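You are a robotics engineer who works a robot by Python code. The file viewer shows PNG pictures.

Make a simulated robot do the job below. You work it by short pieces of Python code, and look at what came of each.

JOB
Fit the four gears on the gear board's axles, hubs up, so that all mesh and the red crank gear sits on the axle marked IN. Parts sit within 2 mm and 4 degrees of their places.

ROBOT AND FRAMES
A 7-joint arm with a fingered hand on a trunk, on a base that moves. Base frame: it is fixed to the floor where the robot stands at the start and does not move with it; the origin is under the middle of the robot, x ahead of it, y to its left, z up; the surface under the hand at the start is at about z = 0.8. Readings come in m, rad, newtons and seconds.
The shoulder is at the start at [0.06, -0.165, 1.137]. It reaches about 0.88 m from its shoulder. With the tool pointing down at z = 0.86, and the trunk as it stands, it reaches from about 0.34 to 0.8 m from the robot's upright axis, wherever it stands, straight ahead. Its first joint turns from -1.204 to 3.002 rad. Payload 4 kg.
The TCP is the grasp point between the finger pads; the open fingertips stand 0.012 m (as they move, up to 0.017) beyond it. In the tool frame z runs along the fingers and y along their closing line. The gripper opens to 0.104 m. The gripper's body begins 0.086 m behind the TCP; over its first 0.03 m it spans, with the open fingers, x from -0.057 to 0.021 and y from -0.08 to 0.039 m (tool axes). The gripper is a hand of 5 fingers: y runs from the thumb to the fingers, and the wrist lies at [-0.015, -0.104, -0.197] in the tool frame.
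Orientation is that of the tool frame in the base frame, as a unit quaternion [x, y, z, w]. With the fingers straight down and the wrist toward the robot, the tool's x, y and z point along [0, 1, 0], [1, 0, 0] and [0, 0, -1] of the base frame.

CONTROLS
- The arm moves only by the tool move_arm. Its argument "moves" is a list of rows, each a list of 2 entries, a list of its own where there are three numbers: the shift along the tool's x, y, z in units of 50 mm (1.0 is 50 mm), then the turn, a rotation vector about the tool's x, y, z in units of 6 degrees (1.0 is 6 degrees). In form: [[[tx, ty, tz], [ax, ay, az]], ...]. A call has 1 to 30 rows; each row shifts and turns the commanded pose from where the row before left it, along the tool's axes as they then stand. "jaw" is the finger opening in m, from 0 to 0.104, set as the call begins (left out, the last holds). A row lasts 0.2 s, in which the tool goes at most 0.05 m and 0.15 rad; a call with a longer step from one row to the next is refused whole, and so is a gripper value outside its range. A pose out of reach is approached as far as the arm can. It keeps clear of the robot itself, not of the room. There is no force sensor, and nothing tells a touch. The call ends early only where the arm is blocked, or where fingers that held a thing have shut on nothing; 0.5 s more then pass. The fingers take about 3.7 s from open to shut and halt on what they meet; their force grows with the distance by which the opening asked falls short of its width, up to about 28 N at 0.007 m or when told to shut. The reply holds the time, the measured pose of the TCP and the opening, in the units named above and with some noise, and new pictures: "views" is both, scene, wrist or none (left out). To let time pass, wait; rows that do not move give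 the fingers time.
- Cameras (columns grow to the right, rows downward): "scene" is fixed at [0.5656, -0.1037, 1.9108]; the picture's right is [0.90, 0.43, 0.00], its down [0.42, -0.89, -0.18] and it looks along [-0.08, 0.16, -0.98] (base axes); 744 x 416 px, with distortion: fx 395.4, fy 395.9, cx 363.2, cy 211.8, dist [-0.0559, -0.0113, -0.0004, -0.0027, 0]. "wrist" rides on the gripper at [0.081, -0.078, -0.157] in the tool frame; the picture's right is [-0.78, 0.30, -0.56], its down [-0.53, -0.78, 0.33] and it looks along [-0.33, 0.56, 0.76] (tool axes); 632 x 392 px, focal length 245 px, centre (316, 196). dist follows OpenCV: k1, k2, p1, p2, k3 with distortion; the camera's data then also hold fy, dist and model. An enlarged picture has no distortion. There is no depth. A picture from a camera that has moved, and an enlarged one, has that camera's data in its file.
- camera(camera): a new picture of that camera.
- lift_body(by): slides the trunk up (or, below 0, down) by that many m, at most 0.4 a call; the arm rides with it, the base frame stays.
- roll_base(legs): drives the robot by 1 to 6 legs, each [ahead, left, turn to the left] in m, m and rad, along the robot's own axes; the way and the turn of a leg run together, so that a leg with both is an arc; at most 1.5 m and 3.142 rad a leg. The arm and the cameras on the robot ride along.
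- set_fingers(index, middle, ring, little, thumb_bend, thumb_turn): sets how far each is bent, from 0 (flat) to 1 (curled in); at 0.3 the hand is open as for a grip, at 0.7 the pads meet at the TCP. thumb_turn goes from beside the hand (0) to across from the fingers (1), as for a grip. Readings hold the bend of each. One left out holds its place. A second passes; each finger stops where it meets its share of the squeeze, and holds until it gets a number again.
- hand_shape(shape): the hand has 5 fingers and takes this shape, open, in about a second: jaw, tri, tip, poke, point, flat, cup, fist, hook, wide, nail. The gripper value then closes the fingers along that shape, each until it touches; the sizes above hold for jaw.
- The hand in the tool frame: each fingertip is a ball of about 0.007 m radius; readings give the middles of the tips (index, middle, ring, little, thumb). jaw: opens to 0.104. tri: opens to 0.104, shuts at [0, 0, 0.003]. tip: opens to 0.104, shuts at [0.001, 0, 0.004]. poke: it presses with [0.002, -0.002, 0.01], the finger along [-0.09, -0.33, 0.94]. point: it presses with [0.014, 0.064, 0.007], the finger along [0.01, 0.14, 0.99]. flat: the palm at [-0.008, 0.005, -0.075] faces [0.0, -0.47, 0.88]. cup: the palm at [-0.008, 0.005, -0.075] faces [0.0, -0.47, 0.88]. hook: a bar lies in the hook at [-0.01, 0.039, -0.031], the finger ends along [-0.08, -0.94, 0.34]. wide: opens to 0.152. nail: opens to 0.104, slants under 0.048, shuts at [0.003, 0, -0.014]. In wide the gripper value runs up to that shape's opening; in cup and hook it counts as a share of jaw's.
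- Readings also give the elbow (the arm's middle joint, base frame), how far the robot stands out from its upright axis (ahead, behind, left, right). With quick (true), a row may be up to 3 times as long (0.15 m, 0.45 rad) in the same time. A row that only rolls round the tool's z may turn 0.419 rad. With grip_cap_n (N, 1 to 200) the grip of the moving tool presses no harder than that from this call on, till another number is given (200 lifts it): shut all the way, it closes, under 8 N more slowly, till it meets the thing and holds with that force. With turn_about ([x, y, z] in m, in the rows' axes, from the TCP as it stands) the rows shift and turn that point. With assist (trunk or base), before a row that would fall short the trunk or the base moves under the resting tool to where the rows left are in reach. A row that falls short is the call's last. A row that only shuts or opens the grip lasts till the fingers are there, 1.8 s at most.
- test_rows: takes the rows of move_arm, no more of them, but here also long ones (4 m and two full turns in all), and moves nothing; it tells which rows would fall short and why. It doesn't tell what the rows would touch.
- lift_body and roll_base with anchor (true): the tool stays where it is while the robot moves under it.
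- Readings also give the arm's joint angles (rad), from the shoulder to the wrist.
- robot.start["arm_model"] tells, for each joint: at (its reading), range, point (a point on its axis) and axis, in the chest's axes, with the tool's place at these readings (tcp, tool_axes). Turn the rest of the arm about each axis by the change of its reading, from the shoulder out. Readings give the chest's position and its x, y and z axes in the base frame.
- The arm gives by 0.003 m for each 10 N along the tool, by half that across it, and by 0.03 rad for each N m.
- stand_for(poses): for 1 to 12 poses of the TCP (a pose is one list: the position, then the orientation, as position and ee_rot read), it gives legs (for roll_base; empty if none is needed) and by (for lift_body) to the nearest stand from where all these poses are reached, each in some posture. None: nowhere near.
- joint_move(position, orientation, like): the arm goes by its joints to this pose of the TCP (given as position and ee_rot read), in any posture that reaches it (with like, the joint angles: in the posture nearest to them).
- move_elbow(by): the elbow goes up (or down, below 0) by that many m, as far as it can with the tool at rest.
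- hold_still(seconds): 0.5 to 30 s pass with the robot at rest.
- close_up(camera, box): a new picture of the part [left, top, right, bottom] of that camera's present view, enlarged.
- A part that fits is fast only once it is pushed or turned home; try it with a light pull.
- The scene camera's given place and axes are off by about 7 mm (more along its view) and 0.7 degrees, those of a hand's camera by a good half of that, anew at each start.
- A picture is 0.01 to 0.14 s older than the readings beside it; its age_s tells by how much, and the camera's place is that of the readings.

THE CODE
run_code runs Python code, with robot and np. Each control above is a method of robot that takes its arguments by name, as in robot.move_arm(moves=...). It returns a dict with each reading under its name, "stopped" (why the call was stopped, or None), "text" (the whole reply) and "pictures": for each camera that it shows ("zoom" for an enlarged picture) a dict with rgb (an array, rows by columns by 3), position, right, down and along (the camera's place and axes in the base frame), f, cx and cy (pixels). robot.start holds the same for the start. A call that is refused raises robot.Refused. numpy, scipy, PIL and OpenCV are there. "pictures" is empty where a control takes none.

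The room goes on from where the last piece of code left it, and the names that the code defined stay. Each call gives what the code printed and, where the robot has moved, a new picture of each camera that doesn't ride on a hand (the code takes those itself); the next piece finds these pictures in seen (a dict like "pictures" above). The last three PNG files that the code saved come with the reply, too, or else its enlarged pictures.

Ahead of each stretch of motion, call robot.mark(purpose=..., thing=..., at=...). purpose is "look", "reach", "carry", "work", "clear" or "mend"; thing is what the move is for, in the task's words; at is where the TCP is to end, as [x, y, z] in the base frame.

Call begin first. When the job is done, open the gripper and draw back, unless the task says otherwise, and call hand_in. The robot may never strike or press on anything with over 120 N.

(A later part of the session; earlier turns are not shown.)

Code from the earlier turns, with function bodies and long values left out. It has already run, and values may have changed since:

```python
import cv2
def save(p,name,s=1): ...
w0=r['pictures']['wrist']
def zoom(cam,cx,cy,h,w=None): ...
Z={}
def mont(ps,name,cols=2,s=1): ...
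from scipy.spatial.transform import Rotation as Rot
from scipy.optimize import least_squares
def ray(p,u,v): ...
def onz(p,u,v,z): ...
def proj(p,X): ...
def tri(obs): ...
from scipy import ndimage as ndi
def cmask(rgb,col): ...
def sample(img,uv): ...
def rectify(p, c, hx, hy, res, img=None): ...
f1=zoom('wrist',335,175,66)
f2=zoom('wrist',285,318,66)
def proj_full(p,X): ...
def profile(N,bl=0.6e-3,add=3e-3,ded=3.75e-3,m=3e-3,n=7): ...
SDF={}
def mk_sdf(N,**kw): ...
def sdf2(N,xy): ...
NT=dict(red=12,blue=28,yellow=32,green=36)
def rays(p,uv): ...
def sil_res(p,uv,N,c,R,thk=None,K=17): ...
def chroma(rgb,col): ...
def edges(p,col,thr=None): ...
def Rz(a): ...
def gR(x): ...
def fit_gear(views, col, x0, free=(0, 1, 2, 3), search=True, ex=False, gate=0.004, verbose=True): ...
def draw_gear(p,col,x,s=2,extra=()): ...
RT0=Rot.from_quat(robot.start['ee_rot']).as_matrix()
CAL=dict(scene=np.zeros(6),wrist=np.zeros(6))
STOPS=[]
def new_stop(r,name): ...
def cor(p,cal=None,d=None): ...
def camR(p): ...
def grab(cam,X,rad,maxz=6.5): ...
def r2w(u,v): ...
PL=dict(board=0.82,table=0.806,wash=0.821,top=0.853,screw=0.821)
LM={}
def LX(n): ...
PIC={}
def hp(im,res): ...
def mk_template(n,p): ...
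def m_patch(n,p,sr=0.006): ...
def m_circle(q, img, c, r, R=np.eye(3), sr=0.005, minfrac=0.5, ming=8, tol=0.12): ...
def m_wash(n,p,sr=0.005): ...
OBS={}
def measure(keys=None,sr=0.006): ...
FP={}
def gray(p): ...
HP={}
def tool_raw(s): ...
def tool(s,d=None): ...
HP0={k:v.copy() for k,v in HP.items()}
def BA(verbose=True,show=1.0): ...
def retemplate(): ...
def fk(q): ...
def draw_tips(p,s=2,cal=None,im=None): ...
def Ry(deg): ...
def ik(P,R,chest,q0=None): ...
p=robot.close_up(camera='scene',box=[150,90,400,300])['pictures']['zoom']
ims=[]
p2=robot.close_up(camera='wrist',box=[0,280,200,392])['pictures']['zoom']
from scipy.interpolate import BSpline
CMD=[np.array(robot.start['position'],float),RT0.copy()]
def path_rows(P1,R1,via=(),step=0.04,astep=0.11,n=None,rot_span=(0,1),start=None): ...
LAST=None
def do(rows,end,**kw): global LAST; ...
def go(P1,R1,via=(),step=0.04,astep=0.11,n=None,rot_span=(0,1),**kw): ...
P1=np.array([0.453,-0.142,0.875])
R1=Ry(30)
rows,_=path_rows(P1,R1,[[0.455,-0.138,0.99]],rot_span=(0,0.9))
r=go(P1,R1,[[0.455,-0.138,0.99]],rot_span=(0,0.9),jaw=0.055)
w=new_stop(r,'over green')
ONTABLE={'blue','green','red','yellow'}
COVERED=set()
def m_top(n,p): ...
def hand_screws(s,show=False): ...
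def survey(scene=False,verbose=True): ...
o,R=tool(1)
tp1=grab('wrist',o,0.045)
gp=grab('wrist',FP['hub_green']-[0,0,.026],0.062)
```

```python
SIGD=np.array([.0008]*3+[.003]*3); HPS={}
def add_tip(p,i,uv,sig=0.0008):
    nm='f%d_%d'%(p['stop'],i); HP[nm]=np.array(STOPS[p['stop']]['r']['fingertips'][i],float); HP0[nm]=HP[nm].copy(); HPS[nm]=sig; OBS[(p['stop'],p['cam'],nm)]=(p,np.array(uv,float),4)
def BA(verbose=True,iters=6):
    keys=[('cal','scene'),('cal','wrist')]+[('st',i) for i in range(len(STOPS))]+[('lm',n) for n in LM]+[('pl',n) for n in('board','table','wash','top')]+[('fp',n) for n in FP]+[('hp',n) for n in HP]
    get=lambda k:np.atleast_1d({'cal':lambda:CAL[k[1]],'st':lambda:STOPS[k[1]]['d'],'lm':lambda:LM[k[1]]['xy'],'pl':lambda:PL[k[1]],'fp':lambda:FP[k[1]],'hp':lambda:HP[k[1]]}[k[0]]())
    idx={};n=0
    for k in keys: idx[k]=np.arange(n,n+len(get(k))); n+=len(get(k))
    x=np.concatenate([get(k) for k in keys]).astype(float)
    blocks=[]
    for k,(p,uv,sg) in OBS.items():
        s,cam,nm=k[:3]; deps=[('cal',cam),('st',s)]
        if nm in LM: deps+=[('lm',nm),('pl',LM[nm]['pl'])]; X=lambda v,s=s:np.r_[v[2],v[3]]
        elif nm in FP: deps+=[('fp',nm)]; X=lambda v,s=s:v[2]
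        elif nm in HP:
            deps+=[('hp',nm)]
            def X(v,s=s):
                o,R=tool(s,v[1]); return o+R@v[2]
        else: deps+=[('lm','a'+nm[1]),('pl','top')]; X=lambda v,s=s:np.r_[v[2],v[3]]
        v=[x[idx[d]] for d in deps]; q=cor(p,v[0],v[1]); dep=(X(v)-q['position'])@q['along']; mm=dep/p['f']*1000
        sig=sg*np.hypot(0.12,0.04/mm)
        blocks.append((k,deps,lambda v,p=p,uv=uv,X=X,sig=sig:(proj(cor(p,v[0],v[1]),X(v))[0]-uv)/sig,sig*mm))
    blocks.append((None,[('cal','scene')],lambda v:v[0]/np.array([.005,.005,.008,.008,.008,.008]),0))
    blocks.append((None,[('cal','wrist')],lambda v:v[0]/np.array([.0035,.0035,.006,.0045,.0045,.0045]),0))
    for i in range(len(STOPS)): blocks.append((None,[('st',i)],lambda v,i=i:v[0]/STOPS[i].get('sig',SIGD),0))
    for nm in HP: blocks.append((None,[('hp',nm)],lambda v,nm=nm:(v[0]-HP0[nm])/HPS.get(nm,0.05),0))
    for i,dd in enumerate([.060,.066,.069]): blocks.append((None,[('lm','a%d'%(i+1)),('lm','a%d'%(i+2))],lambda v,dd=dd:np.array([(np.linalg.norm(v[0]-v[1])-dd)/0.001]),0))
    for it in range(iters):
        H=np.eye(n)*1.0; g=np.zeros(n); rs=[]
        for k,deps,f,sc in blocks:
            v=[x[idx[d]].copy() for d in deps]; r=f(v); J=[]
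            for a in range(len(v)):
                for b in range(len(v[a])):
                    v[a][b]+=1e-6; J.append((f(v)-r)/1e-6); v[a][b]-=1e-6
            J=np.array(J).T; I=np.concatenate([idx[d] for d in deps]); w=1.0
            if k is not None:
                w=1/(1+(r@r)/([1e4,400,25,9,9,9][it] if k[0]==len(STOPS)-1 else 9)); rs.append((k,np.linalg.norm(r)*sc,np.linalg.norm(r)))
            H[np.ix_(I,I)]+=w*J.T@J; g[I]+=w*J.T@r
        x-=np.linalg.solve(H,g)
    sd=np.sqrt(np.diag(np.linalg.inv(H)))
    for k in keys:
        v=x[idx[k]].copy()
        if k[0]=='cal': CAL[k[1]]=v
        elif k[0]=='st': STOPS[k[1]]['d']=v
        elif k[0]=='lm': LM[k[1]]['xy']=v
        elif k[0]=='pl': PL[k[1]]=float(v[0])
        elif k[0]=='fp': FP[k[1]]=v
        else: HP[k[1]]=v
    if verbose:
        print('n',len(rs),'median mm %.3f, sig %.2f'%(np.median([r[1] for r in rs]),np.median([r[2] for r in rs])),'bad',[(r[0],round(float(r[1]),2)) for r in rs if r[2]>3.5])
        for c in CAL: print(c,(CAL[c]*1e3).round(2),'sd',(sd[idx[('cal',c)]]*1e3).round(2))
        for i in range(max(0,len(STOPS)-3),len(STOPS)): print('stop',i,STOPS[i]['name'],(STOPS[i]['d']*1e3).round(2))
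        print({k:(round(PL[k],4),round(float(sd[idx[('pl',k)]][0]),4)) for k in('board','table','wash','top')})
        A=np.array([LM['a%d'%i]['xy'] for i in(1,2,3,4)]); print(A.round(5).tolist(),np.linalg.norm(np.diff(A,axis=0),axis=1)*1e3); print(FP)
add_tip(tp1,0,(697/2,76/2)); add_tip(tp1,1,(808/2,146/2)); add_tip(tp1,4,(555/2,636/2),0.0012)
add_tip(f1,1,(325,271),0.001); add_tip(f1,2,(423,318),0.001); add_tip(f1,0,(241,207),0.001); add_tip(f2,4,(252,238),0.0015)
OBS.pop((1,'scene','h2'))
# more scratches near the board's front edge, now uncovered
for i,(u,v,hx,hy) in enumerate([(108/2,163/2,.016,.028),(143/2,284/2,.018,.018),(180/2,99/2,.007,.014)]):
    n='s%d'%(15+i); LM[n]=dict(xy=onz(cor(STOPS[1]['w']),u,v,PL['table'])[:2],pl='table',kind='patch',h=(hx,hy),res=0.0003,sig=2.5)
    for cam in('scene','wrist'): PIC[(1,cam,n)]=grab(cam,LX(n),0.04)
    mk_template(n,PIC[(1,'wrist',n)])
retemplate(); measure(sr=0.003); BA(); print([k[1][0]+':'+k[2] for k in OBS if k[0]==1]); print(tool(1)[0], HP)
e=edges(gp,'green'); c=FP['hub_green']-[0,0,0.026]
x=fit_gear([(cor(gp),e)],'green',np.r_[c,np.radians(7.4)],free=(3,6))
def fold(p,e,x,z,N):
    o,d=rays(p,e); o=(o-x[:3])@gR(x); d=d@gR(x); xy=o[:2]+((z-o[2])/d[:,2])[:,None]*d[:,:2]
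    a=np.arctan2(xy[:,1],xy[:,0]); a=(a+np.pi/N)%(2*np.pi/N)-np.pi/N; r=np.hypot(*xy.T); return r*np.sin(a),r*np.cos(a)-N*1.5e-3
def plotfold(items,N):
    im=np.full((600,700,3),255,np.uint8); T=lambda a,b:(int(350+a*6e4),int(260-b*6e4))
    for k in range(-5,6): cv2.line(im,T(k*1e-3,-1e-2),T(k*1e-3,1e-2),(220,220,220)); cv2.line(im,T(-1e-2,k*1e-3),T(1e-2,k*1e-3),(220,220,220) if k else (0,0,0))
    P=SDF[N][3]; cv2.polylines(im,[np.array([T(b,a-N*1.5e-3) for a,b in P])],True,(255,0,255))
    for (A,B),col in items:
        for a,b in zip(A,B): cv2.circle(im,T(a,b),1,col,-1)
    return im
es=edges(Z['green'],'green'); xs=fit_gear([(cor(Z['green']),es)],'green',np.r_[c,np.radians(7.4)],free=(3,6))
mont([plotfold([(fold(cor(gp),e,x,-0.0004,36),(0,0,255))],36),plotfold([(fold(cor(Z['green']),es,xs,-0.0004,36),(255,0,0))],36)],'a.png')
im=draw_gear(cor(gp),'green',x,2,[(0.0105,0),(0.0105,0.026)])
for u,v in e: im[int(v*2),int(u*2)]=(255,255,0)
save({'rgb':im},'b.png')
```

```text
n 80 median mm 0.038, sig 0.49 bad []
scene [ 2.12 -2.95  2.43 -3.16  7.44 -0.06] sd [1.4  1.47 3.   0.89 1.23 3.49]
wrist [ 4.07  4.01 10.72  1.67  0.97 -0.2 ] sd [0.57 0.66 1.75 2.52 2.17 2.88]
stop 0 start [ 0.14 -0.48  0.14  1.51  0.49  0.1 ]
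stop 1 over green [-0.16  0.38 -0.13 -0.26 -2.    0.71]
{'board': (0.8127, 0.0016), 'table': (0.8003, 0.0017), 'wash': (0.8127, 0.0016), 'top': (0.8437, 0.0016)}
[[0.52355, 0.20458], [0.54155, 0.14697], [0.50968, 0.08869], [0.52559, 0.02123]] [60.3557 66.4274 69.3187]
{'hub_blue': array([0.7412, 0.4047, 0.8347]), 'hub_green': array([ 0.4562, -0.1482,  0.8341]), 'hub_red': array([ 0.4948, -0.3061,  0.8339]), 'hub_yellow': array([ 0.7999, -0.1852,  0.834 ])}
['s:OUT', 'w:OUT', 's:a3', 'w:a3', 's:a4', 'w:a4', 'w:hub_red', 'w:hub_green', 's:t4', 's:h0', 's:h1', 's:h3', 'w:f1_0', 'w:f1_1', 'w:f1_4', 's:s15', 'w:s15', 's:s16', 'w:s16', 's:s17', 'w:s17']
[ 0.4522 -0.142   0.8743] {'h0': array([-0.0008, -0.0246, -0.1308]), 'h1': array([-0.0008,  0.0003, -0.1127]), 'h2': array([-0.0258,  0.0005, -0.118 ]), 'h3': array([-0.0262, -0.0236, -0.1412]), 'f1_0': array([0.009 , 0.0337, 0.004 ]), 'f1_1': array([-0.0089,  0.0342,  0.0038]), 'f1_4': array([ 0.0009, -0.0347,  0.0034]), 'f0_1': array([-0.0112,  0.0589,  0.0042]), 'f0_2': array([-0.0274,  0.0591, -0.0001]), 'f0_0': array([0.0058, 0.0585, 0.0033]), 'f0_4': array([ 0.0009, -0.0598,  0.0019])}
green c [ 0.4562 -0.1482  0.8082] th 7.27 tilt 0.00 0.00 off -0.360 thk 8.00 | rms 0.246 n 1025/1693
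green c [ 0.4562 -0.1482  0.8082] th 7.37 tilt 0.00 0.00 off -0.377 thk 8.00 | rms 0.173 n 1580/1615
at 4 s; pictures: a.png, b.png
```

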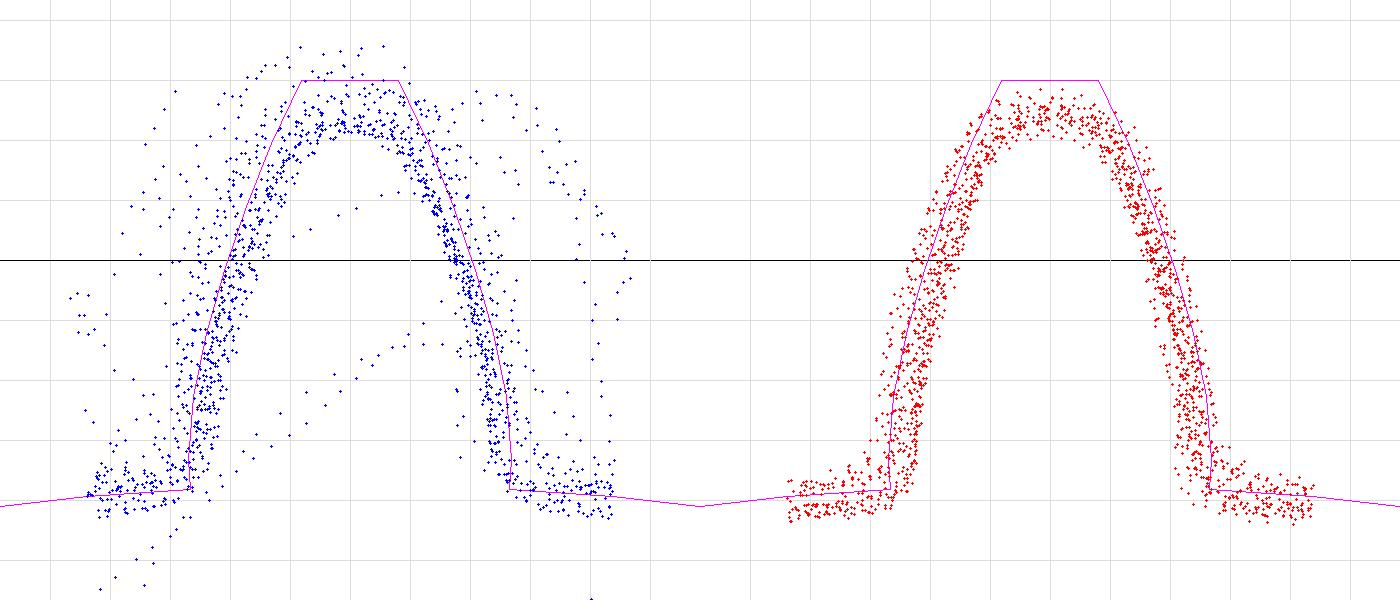

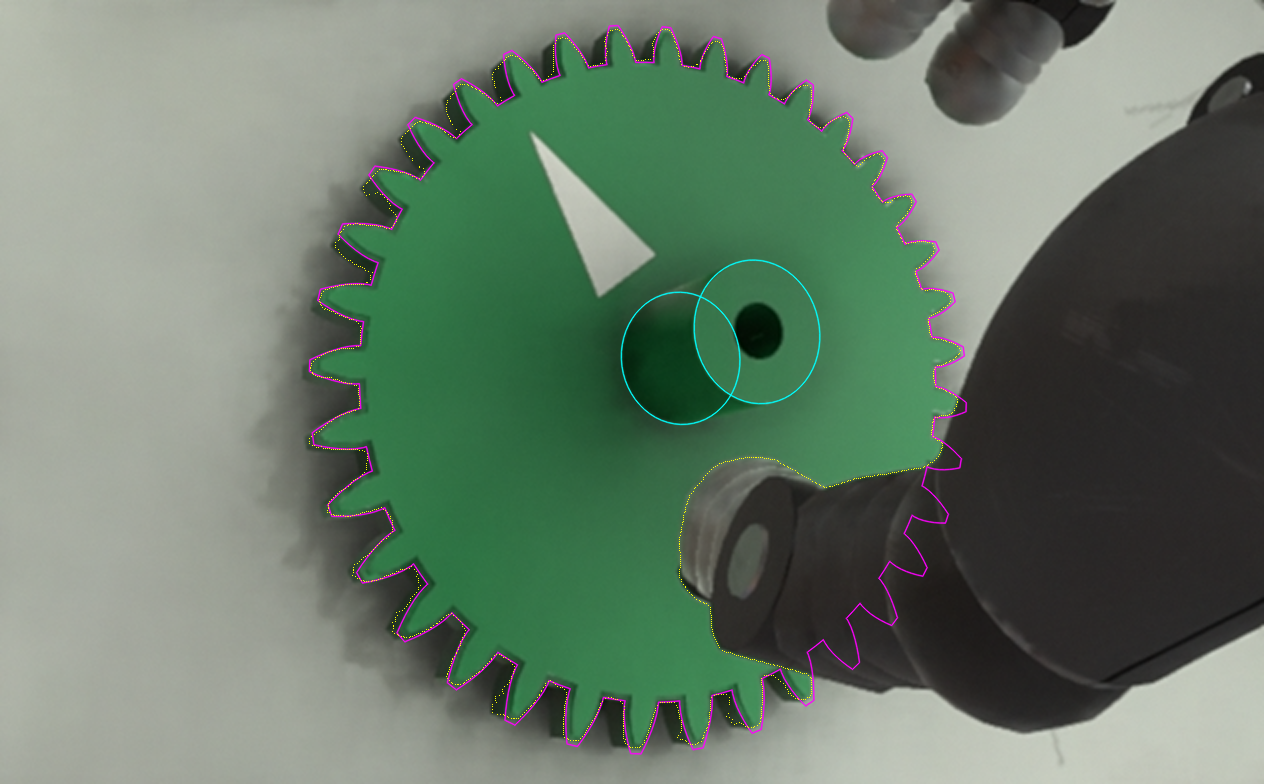

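```python
for N in (10,12,28,32,36): mk_sdf(N,bl=0.8e-3,add=2.55e-3)
HUBT=np.array([0.0003,0.001,0])
def grasp_target(n,dz):
    o,R=tool(len(STOPS)-1); want=FP['hub_'+n]+[0,0,dz]-CMD[1]@HUBT
    return CMD[0]+(want-o)
T=grasp_target('green',-0.0055); print(T)
robot.mark(purpose='reach',thing='green gear',at=T.tolist())
r=go(T,CMD[1],[[T[0],T[1],0.86]],step=0.02,jaw=0.034)
ZR=[[0,0,0],[0,0,0]]
r=do([ZR],CMD,jaw=0.0,grip_cap_n=15); print(r['text'])
w=new_stop(r,'green gripped')
gp2=grab('wrist',FP['hub_green']-[0,0,.026],0.062); save({'rgb':draw_tips(gp2)},'a.png')
```

```text
[ 0.4563 -0.149   0.8294]
t 5.4 rows 4 stopped None pos [0.4563, -0.1485, 0.8292] err mm [ 0.   0.5 -0.2] rot err deg [ 0.31  0.08 -0.26] open 0.0332 q [1.033, 1.183, -1.346, 2.21, -2.265, 0.918, -2.496]
t 7.2 rows 1 stopped None pos [0.4562, -0.1486, 0.8294] err mm [-0.1  0.4  0. ] rot err deg [ 0.31  0.08 -0.26] open 0.0142 q [1.033, 1.185, -1.346, 2.211, -2.267, 0.918, -2.496]
t: 7.2
position: [0.4562, -0.1486, 0.8294]
ee_rot: [0.502, 0.865, 0.002, -0.002]
opening: 0.0142
shape: tri
bend: [0.64, 0.67, 0.99, 1.0, 0.65, 1.0]
fingertips: [[0.0093, 0.0155, 0.0038], [-0.0102, 0.0119, 0.0042], [-0.0255, -0.007, -0.0613], [-0.0357, -0.0072, -0.0671], [0.0015, -0.0126, 0.0023]]
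joint angles: [1.033, 1.185, -1.346, 2.211, -2.267, 0.918, -2.496]
elbow: [0.1887, -0.4747, 1.0663]
joints allow a turn about the tool's z of: [5.76, -0.175]
trunk travel left (down, up): [-0.632, 0.278]
robot x, y, heading: [-0.0018, -0.0009, -0.003]
stands out: [0.509, 0.24, 0.24, 0.546]
chest position: [0.0029, -0.0037, 1.1361]
chest axes: [[1.0, 0.0, -0.0018], [0.0, 1.0, 0.0031], [0.0018, -0.0031, 1.0]]
at 7 s; pictures: scene, a.png
```

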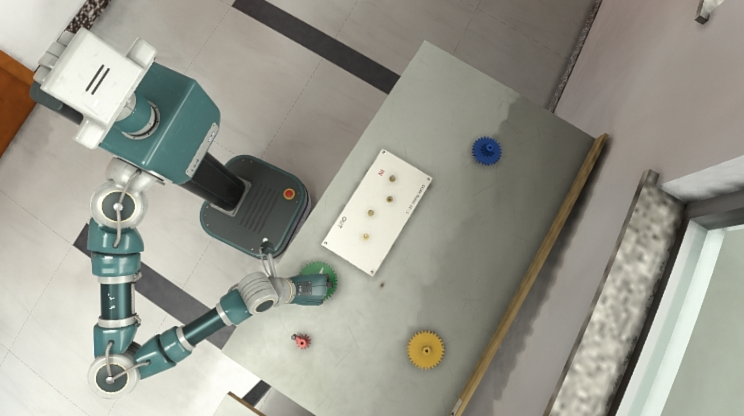

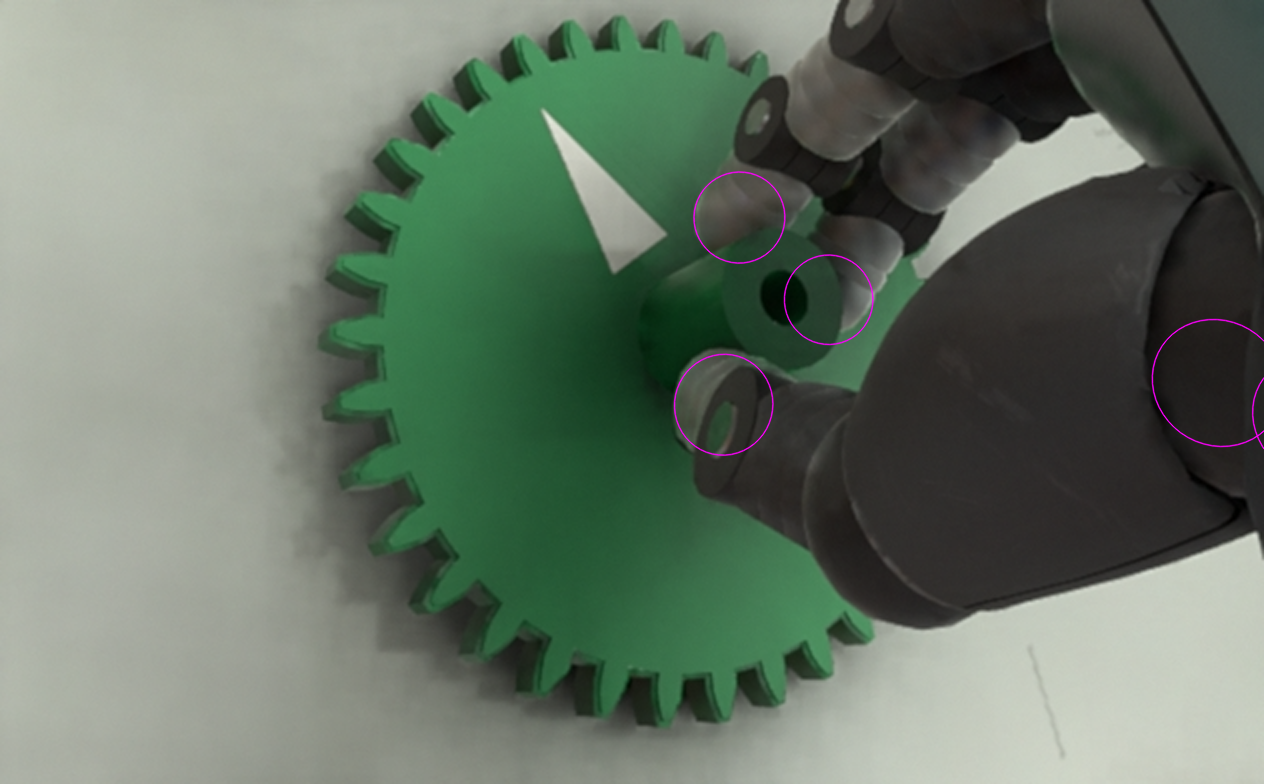

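```python
ONTABLE.discard('green')
def outline(N,inset=0.00033,ds=0.0007):
    P=SDF[N][3]; P=np.vstack([P,P[:1]]); s=np.r_[0,np.cumsum(np.linalg.norm(np.diff(P,axis=0),axis=1))]; k=int(s[-1]/N/ds)*N; t=(np.arange(k)+.5)*s[-1]/k
    f=lambda t:np.stack([np.interp(t%s[-1],s,P[:,i]) for i in(0,1)],1); Q=f(t); a=f(t+0.0006)-Q; b=Q-f(t-0.0006)
    a/=np.linalg.norm(a,axis=1,keepdims=True); b/=np.linalg.norm(b,axis=1,keepdims=True); ok=(a*b).sum(1)>0.93
    T=a+b; T/=np.linalg.norm(T,axis=1,keepdims=True); n=np.stack([T[:,1],-T[:,0]],1)
    return (Q-inset*n)[ok],n[ok]
OUT={N:outline(N) for N in SDF}
HUBH=dict(green=.026,blue=.026,red=.026,yellow=.017); BOT=dict(green=.008,blue=.008,red=.008,yellow=.017)
def model_pts(col,parts):
    out=[]; t=np.linspace(0,2*np.pi,72,endpoint=False); U=np.stack([np.cos(t),np.sin(t)],1)
    for k in parts:
        if k==0: Q,n=OUT[NT[col]]; z=0
        if k==1: Q,n,z=U*0.00415,-U,HUBH[col]
        if k==2: Q,n,z=U*0.0105,U,HUBH[col]
        out.append((np.c_[Q,np.full(len(Q),z)],np.c_[n,np.zeros(len(Q))],np.full(len(Q),k)))
    return [np.concatenate([o[i] for o in out]) for i in range(3)]
CTH=dict(blue=0.12,green=0.07,red=0.09,yellow=0.15)
def find_edges(q,col,x,M,sr):
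    P,n,kind=M; R=gR(x); s=np.arange(-sr,sr+1e-9,5e-5)
    if 'sm' not in q: q['sm']=cv2.GaussianBlur(np.asarray(q['rgb']).astype(np.float32),(0,0),0.6)
    W=(P[:,None,:]+s[None,:,None]*n[:,None,:])@R.T+x[:3]; uv=proj(q,W.reshape(-1,3)); H_,W_=q['sm'].shape[:2]
    v=np.stack([sample(q['sm'][...,c],uv) for c in range(3)],1).reshape(len(P),len(s),3); uv=uv.reshape(len(P),len(s),2)
    ok=(uv.min(1)>2).all(1)&(uv[...,0].max(1)<W_-2)&(uv[...,1].max(1)<H_-2)&(cmask(v[:,0],col)>CTH[col])
    pxs=np.linalg.norm(uv[:,1]-uv[:,0],axis=1); g=np.linalg.norm(np.diff(ndi.gaussian_filter1d(v,max(1.5,0.4/np.median(pxs)),axis=1,mode='nearest'),axis=1),axis=2)/pxs[:,None]
    pk=(g[:,1:-1]>=g[:,:-2])&(g[:,1:-1]>g[:,2:])&(g[:,1:-1]>np.maximum(3.5,0.3*g.max(1))[:,None]); ok&=pk.any(1); j=pk.argmax(1)+1; i=np.arange(len(P))
    dj=(g[i,j-1]-g[i,j+1])/(2*(g[i,j-1]-2*g[i,j]+g[i,j+1])-1e-9); e=uv[i,j]+(0.5+dj)[:,None]*(uv[i,j+1]-uv[i,j])
    return e[ok],P[ok],n[ok],kind[ok]
def fit_top(qs,col,x0,free=(0,1,2,3,4,5),parts=(0,1),verbose=True,srs=(0.0013,0.001,0.0007,0.0006,0.0006)):
    x=np.r_[np.array(x0,float)[:6],np.zeros(3*len(qs))]; M=model_pts(col,parts); fr=list(free)+list(range(6,len(x)))
    for sr in srs:
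        E=[find_edges(q,col,x,M,sr*(1.3 if q['cam']=='scene' else 1)) for q in qs]; RY=[rays(q,e[0]) for q,e in zip(qs,E)]
        def f(y,split=False):
            z=x.copy(); z[fr]+=y*1e-3; R=gR(z); out=[]
            for i,((o,d),(e,P,n,kind)) in enumerate(zip(RY,E)):
                o=(o-z[:3])@R; d=d@R; X=o+((P[:,2]-o[2])/d[:,2])[:,None]*d; out.append((((X-P)*n).sum(1)-z[6+3*i+kind])*1e3)
            return out if split else np.r_[np.concatenate(out),z[6:]*300]
        s=least_squares(f,np.zeros(len(fr)),loss='cauchy',f_scale=0.3 if sr>0.0009 else 0.08,max_nfev=25,x_scale='jac'); rr=f(s.x,True); x[fr]+=s.x*1e-3
    if verbose: print(col,'c',x[:3].round(5).tolist(),'th %.2f tilt %.2f %.2f'%tuple(np.degrees(x[3:6])),'off',(x[6:]*1e3).round(2),'mad',[round(float(np.median(np.abs(r))),3) for r in rr],'n',[np.bincount(e[3]).tolist() for e in E])
    return x[:6]
def coarse(q,col,x0,sr=0.004,dth=None):
    # search x, y, theta by colour just inside against just outside the teeth
    N=NT[col]; Q,n=OUT[N]; k=max(1,len(Q)//200); Q,n=Q[::k],n[::k]; m=cv2.GaussianBlur(chroma(q['rgb'],col),(0,0),1.0); best=None
    g=np.arange(-sr,sr+1e-9,0.0005); O=np.array([(a,b,0) for a in g for b in g])
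    for th in x0[3]+(np.linspace(-np.pi/N,np.pi/N,17) if dth is None else np.linspace(-dth,dth,7)):
        x=np.array(x0[:6],float); x[3]=th; R=gR(x)
        f=lambda d:sample(m,proj(q,(x[:3]+O[:,None,:]+(np.c_[Q+d*n,np.zeros(len(Q))]@R.T)[None]).reshape(-1,3))).reshape(len(O),-1)
        sc=np.tanh((f(-0.0005)-f(0.0007))/25).sum(1)
        if best is None or sc.max()>best[0]: x[:3]+=O[sc.argmax()]; best=(sc.max(),x)
    return best[1]
xg=np.r_[FP['hub_green']-[0,0,.026],np.radians(7.3),0,0]; print('ref',xg)
fit_top([cor(gp)],'green',xg); fit_top([cor(Z['green'])],'green',xg); fit_top([cor(gp),cor(Z['green'])],'green',xg)
survey(verbose=True)
sp=grab('scene',xg[:3],0.065)
x=coarse(cor(gp2),'green',xg); x=fit_top([cor(gp2)],'green',x); x=fit_top([cor(gp2),cor(sp)],'green',x)
o,R=tool(2); INH=(R.T@(x[:3]-o),R.T@gR(x)); print(INH[0])
mont([draw_gear(cor(gp2),'green',x,1,[(0.0105,0),(0.0105,0.026)]),draw_gear(cor(sp),'green',x,1)],'a.png')
```

```text
ref [ 0.4562 -0.1482  0.8081  0.1274  0.      0.    ]
green c [0.45663, -0.1483, 0.80773] th 7.31 tilt 0.11 -0.16 off [-0.23  0.06  0.  ] mad [0.087] n [[618, 72]]
green c [0.45703, -0.14783, 0.81471] th 7.60 tilt 0.20 -0.34 off [-0.04  0.01  0.  ] mad [0.129] n [[720, 72]]
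green c [0.45639, -0.14814, 0.80828] th 7.37 tilt 0.19 -0.32 off [-0.29  0.08 -0.    0.24 -0.02  0.  ] mad [0.074, 0.133] n [[598, 72], [720, 72]]
[(array([334.4, 172.5]), 15.4), (array([408.5, 167.2]), 12.3), (array([408.5, 236.9]), 16.0), (array([334.2, 243.6]), 13.8)]
['w:OUT', 'w:spot', 'w:s10', 'w:hub_red', 'w:hub_yellow', 's:h0', 's:h1', 's:h2', 's:h3']
n 89 median mm 0.045, sig 0.59 bad [((0, 'wrist', 's10'), 0.55), ((0, 'scene', 'h3'), 0.36)]
scene [ 1.49 -4.23  3.3  -4.24  8.04 -0.35] sd [1.28 1.36 2.79 0.77 1.09 3.3 ]
wrist [ 4.28  3.84 10.67  0.92 -0.09 -0.65] sd [0.53 0.63 1.7  2.31 1.92 2.73]
stop 0 start [ 0.25 -0.46  0.11  1.1  -0.8   0.02]
stop 1 over green [ 0.2   0.67  0.17 -0.43 -1.46  0.42]
stop 2 green gripped [-0.44 -0.32 -0.26 -0.26  1.42  0.56]
{'board': (0.8132, 0.0014), 'table': (0.8009, 0.0014), 'wash': (0.8131, 0.0014), 'top': (0.8442, 0.0014)}
[[0.52352, 0.20446], [0.54152, 0.14692], [0.5097, 0.08869], [0.5256, 0.0213]] [60.2863 66.36   69.2322]
{'hub_blue': array([0.7409, 0.4043, 0.8352]), 'hub_green': array([ 0.4563, -0.1479,  0.8348]), 'hub_red': array([ 0.4949, -0.3056,  0.8344]), 'hub_yellow': array([ 0.7997, -0.1849,  0.8346])}
tool [ 0.4561 -0.1495  0.8295] reading [ 0.4562 -0.1486  0.8294] cam in tool [ 0.0806 -0.0786 -0.157 ] tool rot vs cmd [ 0.39 -0.09 -0.3 ]
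green c [0.45776, -0.14668, 0.80873] th 7.72 tilt -0.19 0.59 off [-0.25  0.08  0.  ] mad [0.071] n [[481, 72]]
green c [0.45766, -0.14654, 0.80895] th 7.80 tilt -0.07 0.51 off [-0.28  0.07  0.    0.31 -0.04  0.  ] mad [0.082, 0.15] n [[477, 72], [487, 15]]
[0.0017 0.0027 0.0206]
at 7 s; pictures: a.png
```

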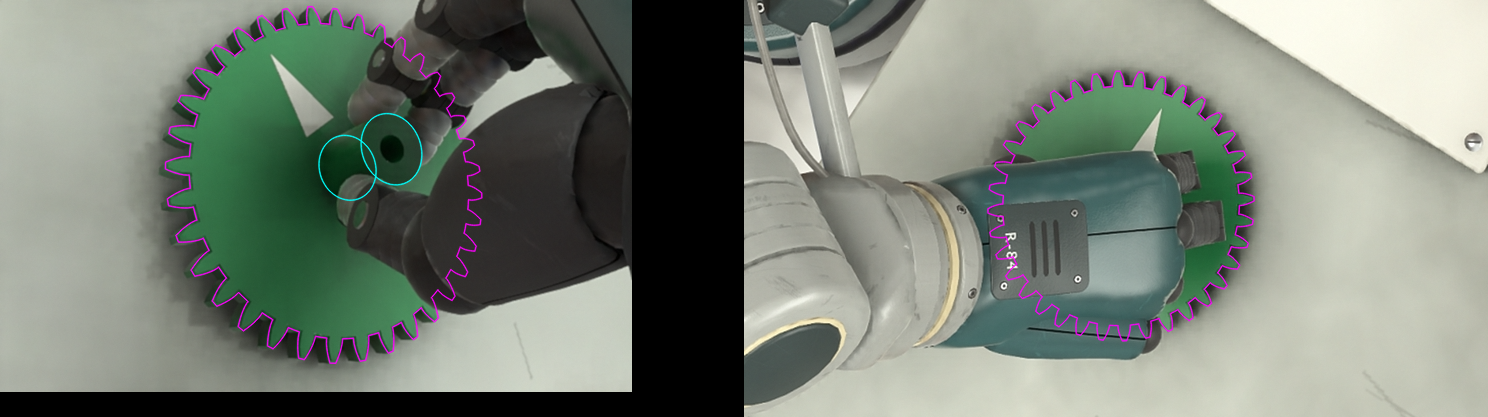

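```python
def tcp_for(axle,zface,R):
    return np.r_[LM[axle]['xy'],zface]-R@INH[0]
R1=Ry(30); T=tcp_for('a4',PL['top']+0.008+0.008,R1); print(T)
robot.mark(purpose='carry',thing='green gear',at=[float(T[0]),float(T[1]),0.843])
r=go(T,R1,[[CMD[0][0],CMD[0][1],0.905],[T[0]-0.01,T[1]-0.025,0.915]],step=0.03)
w=new_stop(r,'green over a4'); save(w,'a.png',2); print(r['fingertips'])
def held(col,parts=(0,1),sr=0.003,scene=True):
    global INH,HX,HQ
    s=len(STOPS)-1; o,R=tool(s); c=o+R@INH[0]; G=R@INH[1]; z=G[:,2]
    x=np.r_[c,np.arctan2(G[1,0],G[0,0]),-z[1],z[0]]; rad=NT[col]*0.0015+0.006
    p=grab('wrist',c,max(rad,0.035)); ps=grab('scene',c,rad); HQ=[cor(p),cor(ps)]
    x=coarse(HQ[0],col,x,sr,np.radians(3)); x=fit_top(HQ[:1],col,x,parts=(0,),verbose=False); x=fit_top(HQ[:1],col,x,parts=parts)
    if scene: x=fit_top(HQ,col,x,parts=parts)
    new=(R.T@(x[:3]-o),R.T@gR(x)); print('in hand',(new[0]*1e3).round(2),'change',((new[0]-INH[0])*1e3).round(2),np.degrees(Rot.from_matrix(new[1]@INH[1].T).as_rotvec()).round(2)); INH=new; HX=x
    mont([draw_gear(HQ[0],col,x,1,[(0.0105,HUBH[col])]),draw_gear(HQ[1],col,x,1)],'b.png')
    return x
def report(col,axle):
    b=HX[:3]-gR(HX)[:,2]*BOT[col]; print('bore mouth off axle mm',((b[:2]-LM[axle]['xy'])*1e3).round(2),'above tip %.1f, above washer %.1f'%((b[2]-PL['top'])*1e3,(b[2]-PL['wash'])*1e3))
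survey(); held('green'); report('green','a4')
```

```text
[0.5241 0.0185 0.8808]
t 9.6 rows 10 stopped None pos [0.5206, 0.0217, 0.8807] err mm [-3.5  3.2 -0.1] rot err deg [ 0.21  0.14 -0.26] open 0.0134 q [1.241, 0.614, -1.36, 1.969, -2.283, 1.236, -2.295]
[[0.0087, 0.0157, 0.0028], [-0.0097, 0.0126, 0.0043], [-0.0256, -0.0054, -0.0665], [-0.0364, -0.0058, -0.0698], [0.0003, -0.0122, 0.0029]]
['w:IN', 'w:OUT', 'w:GEAR', 'w:TRAIN', 'w:N22', 'w:a1', 'w:a3', 'w:s1', 'w:s8', 'w:s14', 'w:s17', 's:h2', 's:h3']
n 102 median mm 0.061, sig 0.79 bad [((0, 'scene', 'h2'), 0.36), ((0, 'scene', 'h3'), 0.42), ((2, 'wrist', 's10'), 0.77), ((3, 'wrist', 'a1'), 0.16), ((3, 'wrist', 'a3'), 0.54)]
scene [-0.84 -3.95  1.42 -3.12 10.19 -0.62] sd [1.21 1.27 2.6  0.73 0.99 2.96]
wrist [ 4.33  3.67  9.65  0.29 -0.68 -0.97] sd [0.5  0.59 1.64 2.09 1.71 2.49]
stop 1 over green [ 0.36  1.11  0.04 -0.65 -2.03  0.65]
stop 2 green gripped [-0.28  0.1  -0.43 -0.63  1.06  0.63]
stop 3 green over a4 [-0.5  -1.34 -0.14  0.36  1.76 -0.17]
{'board': (0.8134, 0.0014), 'table': (0.8011, 0.0014), 'wash': (0.8132, 0.0014), 'top': (0.8445, 0.0014)}
[[0.52321, 0.2056], [0.54127, 0.14797], [0.50941, 0.08962], [0.52533, 0.02208]] [60.389  66.4767 69.3901]
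{'hub_blue': array([0.7412, 0.4062, 0.835 ]), 'hub_green': array([ 0.4559, -0.1475,  0.8352]), 'hub_red': array([ 0.4946, -0.3053,  0.835 ]), 'hub_yellow': array([ 0.7998, -0.1844,  0.8349])}
tool [0.5224 0.02   0.8806] reading [0.5206 0.0217 0.8807] cam in tool [ 0.0795 -0.0767 -0.1568] tool rot vs cmd [ 0.35  0.08 -0.25]
green c [0.52294, 0.02327, 0.86065] th 7.74 tilt 0.80 1.62 off [-0.29  0.07  0.  ] mad [0.065] n [[479, 72]]
green c [0.52277, 0.02305, 0.86076] th 7.69 tilt 0.85 1.87 off [-0.28  0.18  0.    0.34 -0.09  0.  ] mad [0.109, 0.062] n [[476, 72], [484, 11]]
in hand [ 2.3   1.78 19.89] change [ 0.62 -0.93 -0.73] [0.56 1.42 0.16]
bore mouth off axle mm [-2.82  1.09] above tip 8.3, above washer 39.6
at 10 s; pictures: scene, a.png, b.png
```

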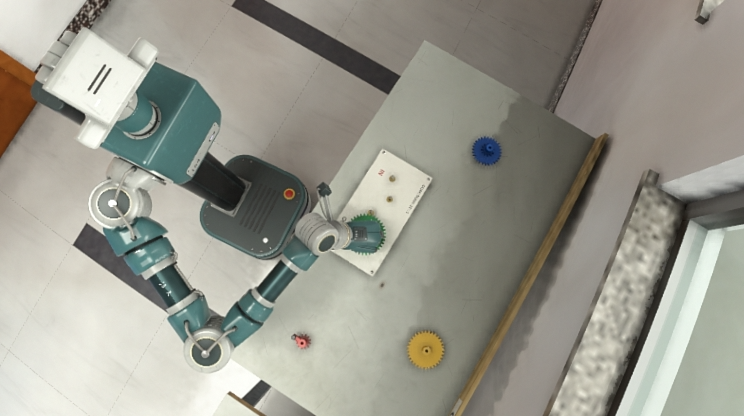

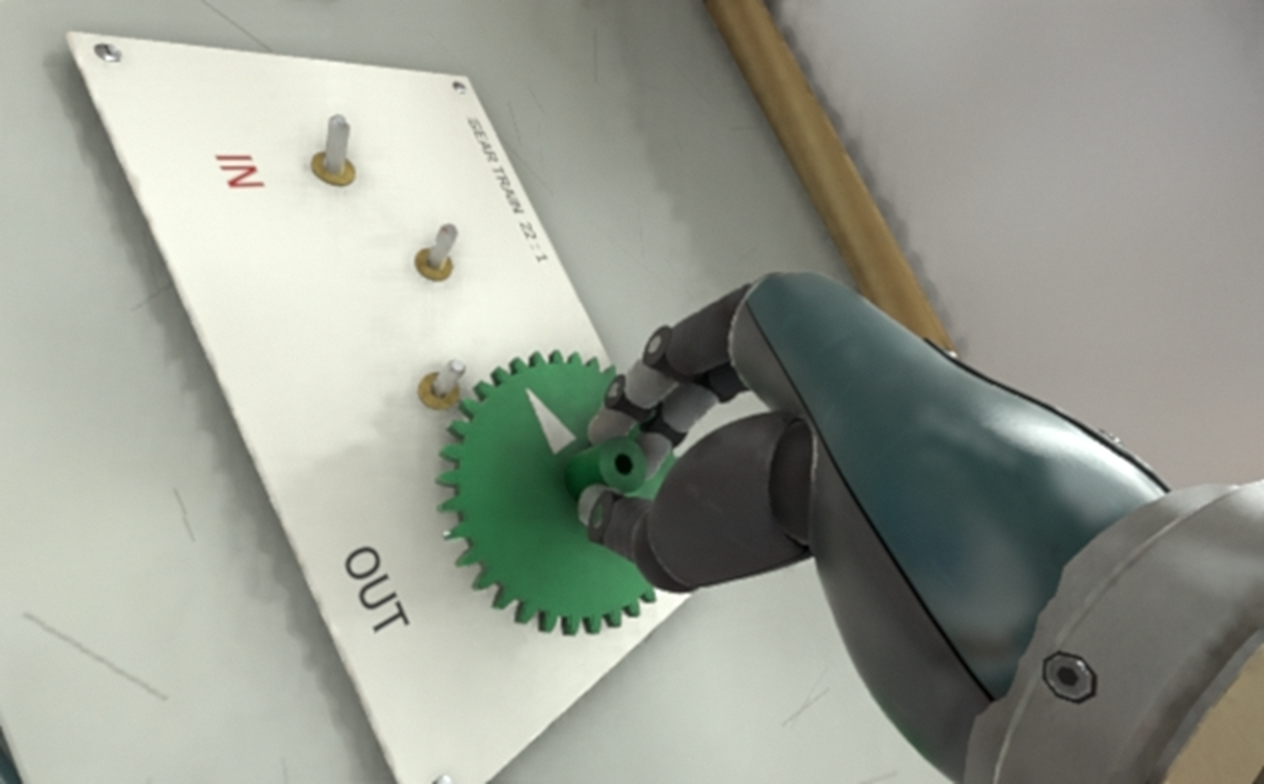

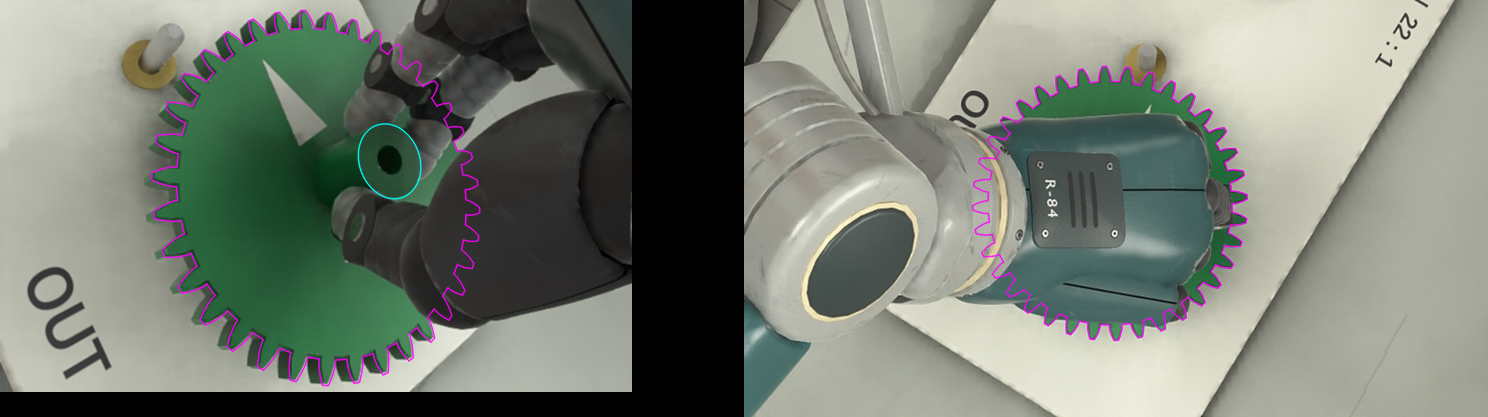

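```python
print([ (k[2],p['position'].round(4).tolist()) for k,p in PIC.items() if k[0]==3 and k[1]=='wrist' and p is not None], STOPS[3]['w']['position'])
for k in list(OBS):
    if k[2] in('h0','h1','h2','h3'): OBS[k]=(OBS[k][0],OBS[k][1],10.0)
    if k[0]==3: OBS.pop(k)
def hand_screws(s,show=False): pass
STOPS.pop(); 
for k in [k for k in PIC if k[0]==3]: PIC.pop(k)
w=new_stop(LAST,'green over a4'); print(w['position'])
survey(); held('green'); report('green','a4')
mont([rectify(cor(PIC[(3,'wrist',n)]),LX(n),0.015,0.022,0.00015) for n in ['IN','OUT','GEAR','TRAIN','N22','a1','a2','a3']],'a.png',4)
```

```text
[('IN', [0.4149, 0.0521, 1.0379]), ('OUT', [0.4149, 0.0521, 1.0379]), ('GEAR', [0.4149, 0.0521, 1.0379]), ('TRAIN', [0.4149, 0.0521, 1.0379]), ('N22', [0.4149, 0.0521, 1.0379]), ('a1', [0.4149, 0.0521, 1.0379]), ('a2', [0.4149, 0.0521, 1.0379]), ('a3', [0.4149, 0.0521, 1.0379]), ('a4', [0.4149, 0.0521, 1.0379]), ('spot', [0.4149, 0.0521, 1.0379]), ('s1', [0.4149, 0.0521, 1.0379]), ('s3', [0.4149, 0.0521, 1.0379]), ('s8', [0.4149, 0.0521, 1.0379]), ('s13', [0.4149, 0.0521, 1.0379]), ('s14', [0.4149, 0.0521, 1.0379]), ('s15', [0.4149, 0.0521, 1.0379]), ('s17', [0.4149, 0.0521, 1.0379]), ('hub_yellow', [0.4149, 0.0521, 1.0379])] [0.4149 0.0521 1.0379]
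[0.4149 0.0521 1.0379]
['w:IN', 'w:OUT', 'w:GEAR', 'w:TRAIN', 'w:N22', 'w:a3', 'w:s1', 'w:s8', 'w:s14', 'w:s17', 'w:a2']
n 100 median mm 0.046, sig 0.49 bad [((1, 'wrist', 'OUT'), 0.6), ((2, 'wrist', 's10'), 0.74), ((3, 'wrist', 'a2'), 0.28)]
scene [ 2.09 -4.8   1.26 -3.89  7.57 -0.1 ] sd [1.33 1.36 2.6  0.87 1.11 2.96]
wrist [ 4.01  3.81  9.56  0.9   0.84 -0.91] sd [0.5  0.59 1.64 2.09 1.72 2.49]
stop 1 over green [ 0.28  1.08  0.27  0.86 -4.05  0.62]
stop 2 green gripped [-0.23  0.05 -0.48 -1.1   1.51  0.89]
stop 3 green over a4 [-0.56 -1.31 -0.27 -0.8   1.45 -0.53]
{'board': (0.8132, 0.0014), 'table': (0.8013, 0.0014), 'wash': (0.8141, 0.0014), 'top': (0.845, 0.0014)}
[[0.52326, 0.20537], [0.54127, 0.14779], [0.50944, 0.08953], [0.52532, 0.02206]] [60.3231 66.3967 69.3146]
{'hub_blue': array([0.7411, 0.4057, 0.8354]), 'hub_green': array([ 0.456 , -0.1475,  0.8354]), 'hub_red': array([ 0.4946, -0.3054,  0.8351]), 'hub_yellow': array([ 0.7998, -0.1845,  0.8353])}
tool [0.5223 0.0201 0.8805] reading [0.5206 0.0217 0.8807] cam in tool [ 0.0795 -0.0767 -0.1568] tool rot vs cmd [ 0.28  0.06 -0.27]
green c [0.52287, 0.02327, 0.86044] th 7.73 tilt 0.75 1.49 off [-0.3   0.06  0.  ] mad [0.056] n [[479, 72]]
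green c [0.52297, 0.02314, 0.86021] th 7.68 tilt 0.69 1.60 off [-0.26  0.05  0.    0.37 -0.36  0.  ] mad [0.072, 0.048] n [[481, 72], [484, 10]]
in hand [ 2.24  2.05 20.3 ] change [-0.06  0.27  0.41] [-0.17 -0.21 -0.01]
bore mouth off axle mm [-2.57  1.18] above tip 7.2, above washer 38.1
at 10 s; pictures: b.png, a.png
```

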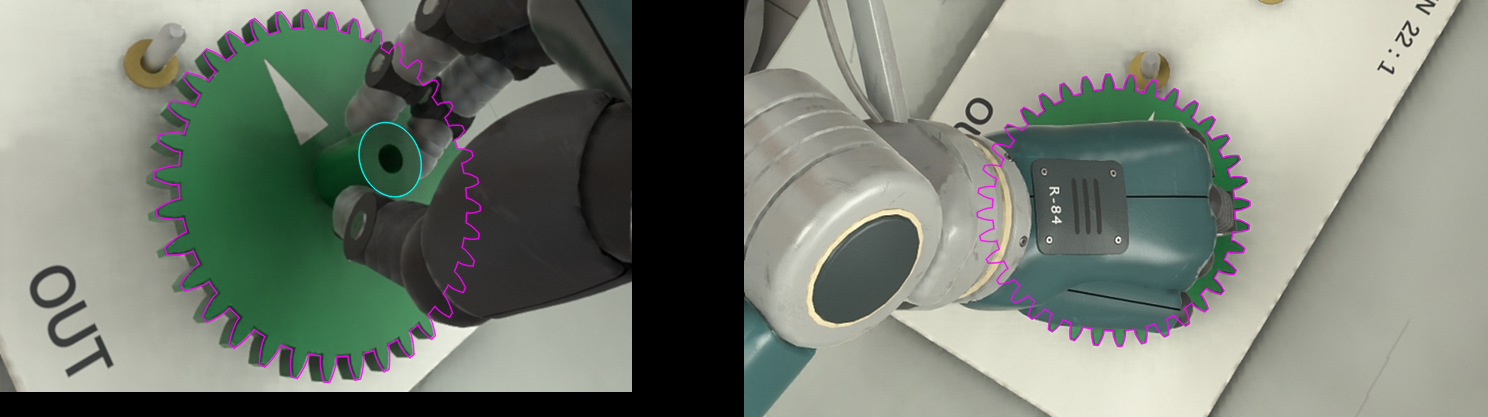

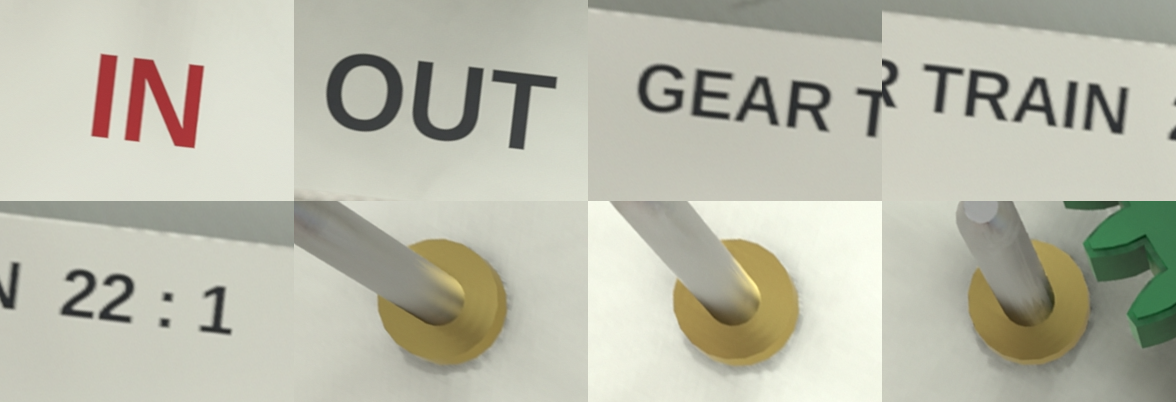

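```python
for n in('a1','a2','a3','a4'): LM[n]['sig']=4.0
for k in list(OBS):
    if k[2] in('a1','a2','a3','a4') and k[1]=='wrist' and k[0]>0: OBS[k]=(OBS[k][0],OBS[k][1],4.0)
BA(False); held('green'); report('green','a4')
def align_target(col,axle,zbot,dth=0.0,level=True):
    o,R=tool(len(STOPS)-1); D=Rz(dth)@(Rot.from_rotvec([-HX[4],-HX[5],0]).as_matrix() if level else np.eye(3))
    b=HX[:3]-gR(HX)[:,2]*BOT[col]
    want=np.r_[LM[axle]['xy'],zbot]+D@(o-b)
    return CMD[0]+(want-o),D@CMD[1]
T,R1=align_target('green','a4',PL['top']+0.0015)
r=go(T,R1,n=2)
new_stop(r,'green at tip'); survey(verbose=False); held('green'); report('green','a4')
```

```text
green c [0.52298, 0.02334, 0.86063] th 7.74 tilt 0.73 1.59 off [-0.29  0.06  0.  ] mad [0.058] n [[480, 72]]
green c [0.52301, 0.02312, 0.86047] th 7.68 tilt 0.75 1.78 off [-0.25  0.07 -0.    0.36 -0.26  0.  ] mad [0.105, 0.06] n [[481, 72], [485, 10]]
in hand [ 2.17  1.99 20.3 ] change [-0.07 -0.05  0.  ] [0.12 0.15 0.  ]
bore mouth off axle mm [-2.59  1.17] above tip 7.8, above washer 38.8
t 10.4 rows 2 stopped None pos [0.5232, 0.0183, 0.8749] err mm [-2.6  0.6  0.3] rot err deg [ 0.21 -0.29  0.36] open 0.0134 q [1.232, 0.62, -1.377, 1.976, -2.335, 1.222, -2.297]
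['w:IN', 'w:OUT', 'w:GEAR', 'w:TRAIN', 'w:N22', 'w:a1', 'w:a3', 'w:s1', 'w:s8', 'w:s14', 'w:s17']
tool [0.5258 0.0192 0.875 ] reading [0.5232 0.0183 0.8749] cam in tool [ 0.0801 -0.0754 -0.1559] tool rot vs cmd [ 0.25 -0.1   0.23]
green c [0.52685, 0.02213, 0.85511] th 8.22 tilt 0.03 -0.38 off [-0.31  0.06  0.  ] mad [0.054] n [[476, 72]]
green c [0.52725, 0.02171, 0.85427] th 8.20 tilt 0.21 -0.04 off [-0.21  0.13  0.    0.37  0.1   0.  ] mad [0.146, 0.07] n [[481, 72], [534, 6]]
in hand [ 1.95  2.08 20.71] change [-0.21  0.09  0.41] [-0.01  0.26 -0.03]
bore mouth off axle mm [ 1.83 -0.31] above tip 2.0, above washer 33.1
at 10 s; pictures: scene, b.png
```

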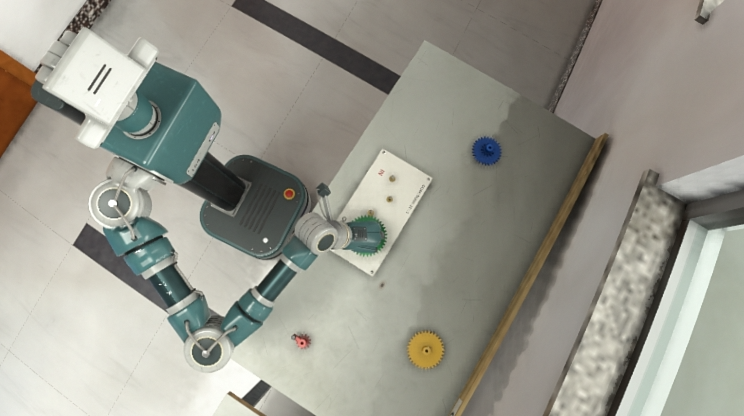

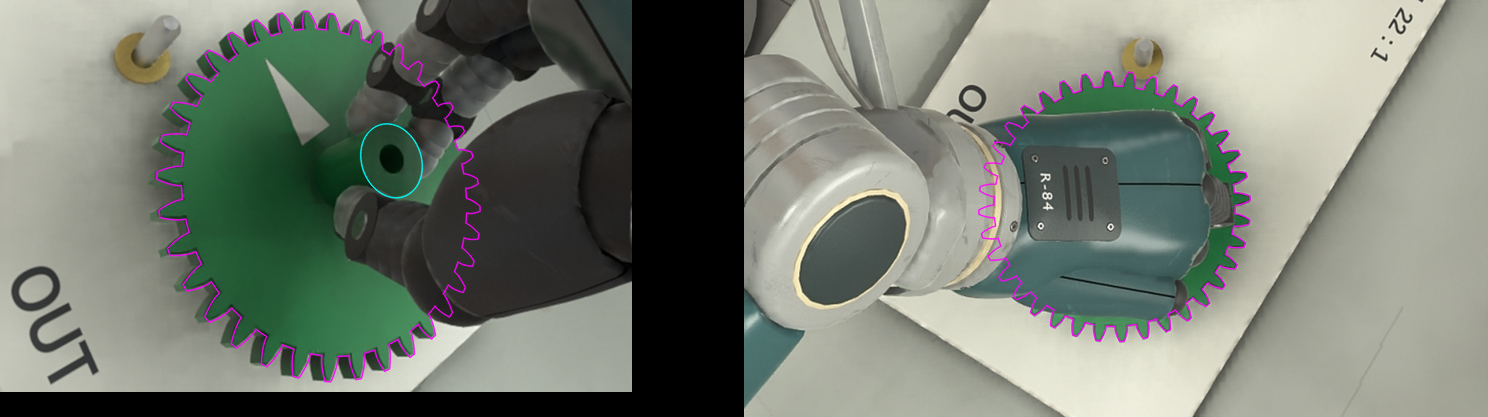

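```python
T=CMD[0]+np.array([-0.0015,0.0002,-0.007])
r=go(T,CMD[1],[[T[0],T[1],CMD[0][2]-0.0003]],n=3)
new_stop(r,'green started'); survey(verbose=False); held('green'); report('green','a4')
```

```text
t 11.2 rows 3 stopped None pos [0.5229, 0.0197, 0.868] err mm [-1.4  1.8  0.4] rot err deg [ 0.21 -0.29  0.36] open 0.0134 q [1.22, 0.621, -1.382, 1.976, -2.349, 1.215, -2.292]
['w:IN', 'w:OUT', 'w:GEAR', 'w:TRAIN', 'w:N22', 'w:s1', 'w:s8', 'w:s14', 'w:s17']
tool [0.5244 0.0188 0.8692] reading [0.5229 0.0197 0.868 ] cam in tool [ 0.0806 -0.0773 -0.1579] tool rot vs cmd [ 0.22 -0.28  0.26]
green c [0.52552, 0.02184, 0.84922] th 8.28 tilt 0.36 -0.30 off [-0.31  0.06  0.  ] mad [0.058] n [[475, 72]]
green c [0.52569, 0.02164, 0.84885] th 8.23 tilt 0.35 -0.10 off [-0.26  0.1  -0.    0.36 -0.5   0.  ] mad [0.087, 0.078] n [[482, 72], [537, 6]]
in hand [ 2.28  2.03 20.33] change [ 0.32 -0.05 -0.39] [0.02 0.21 0.01]
bore mouth off axle mm [ 0.48 -0.44] above tip -3.3, above washer 27.8
at 11 s; pictures: scene, b.png
```

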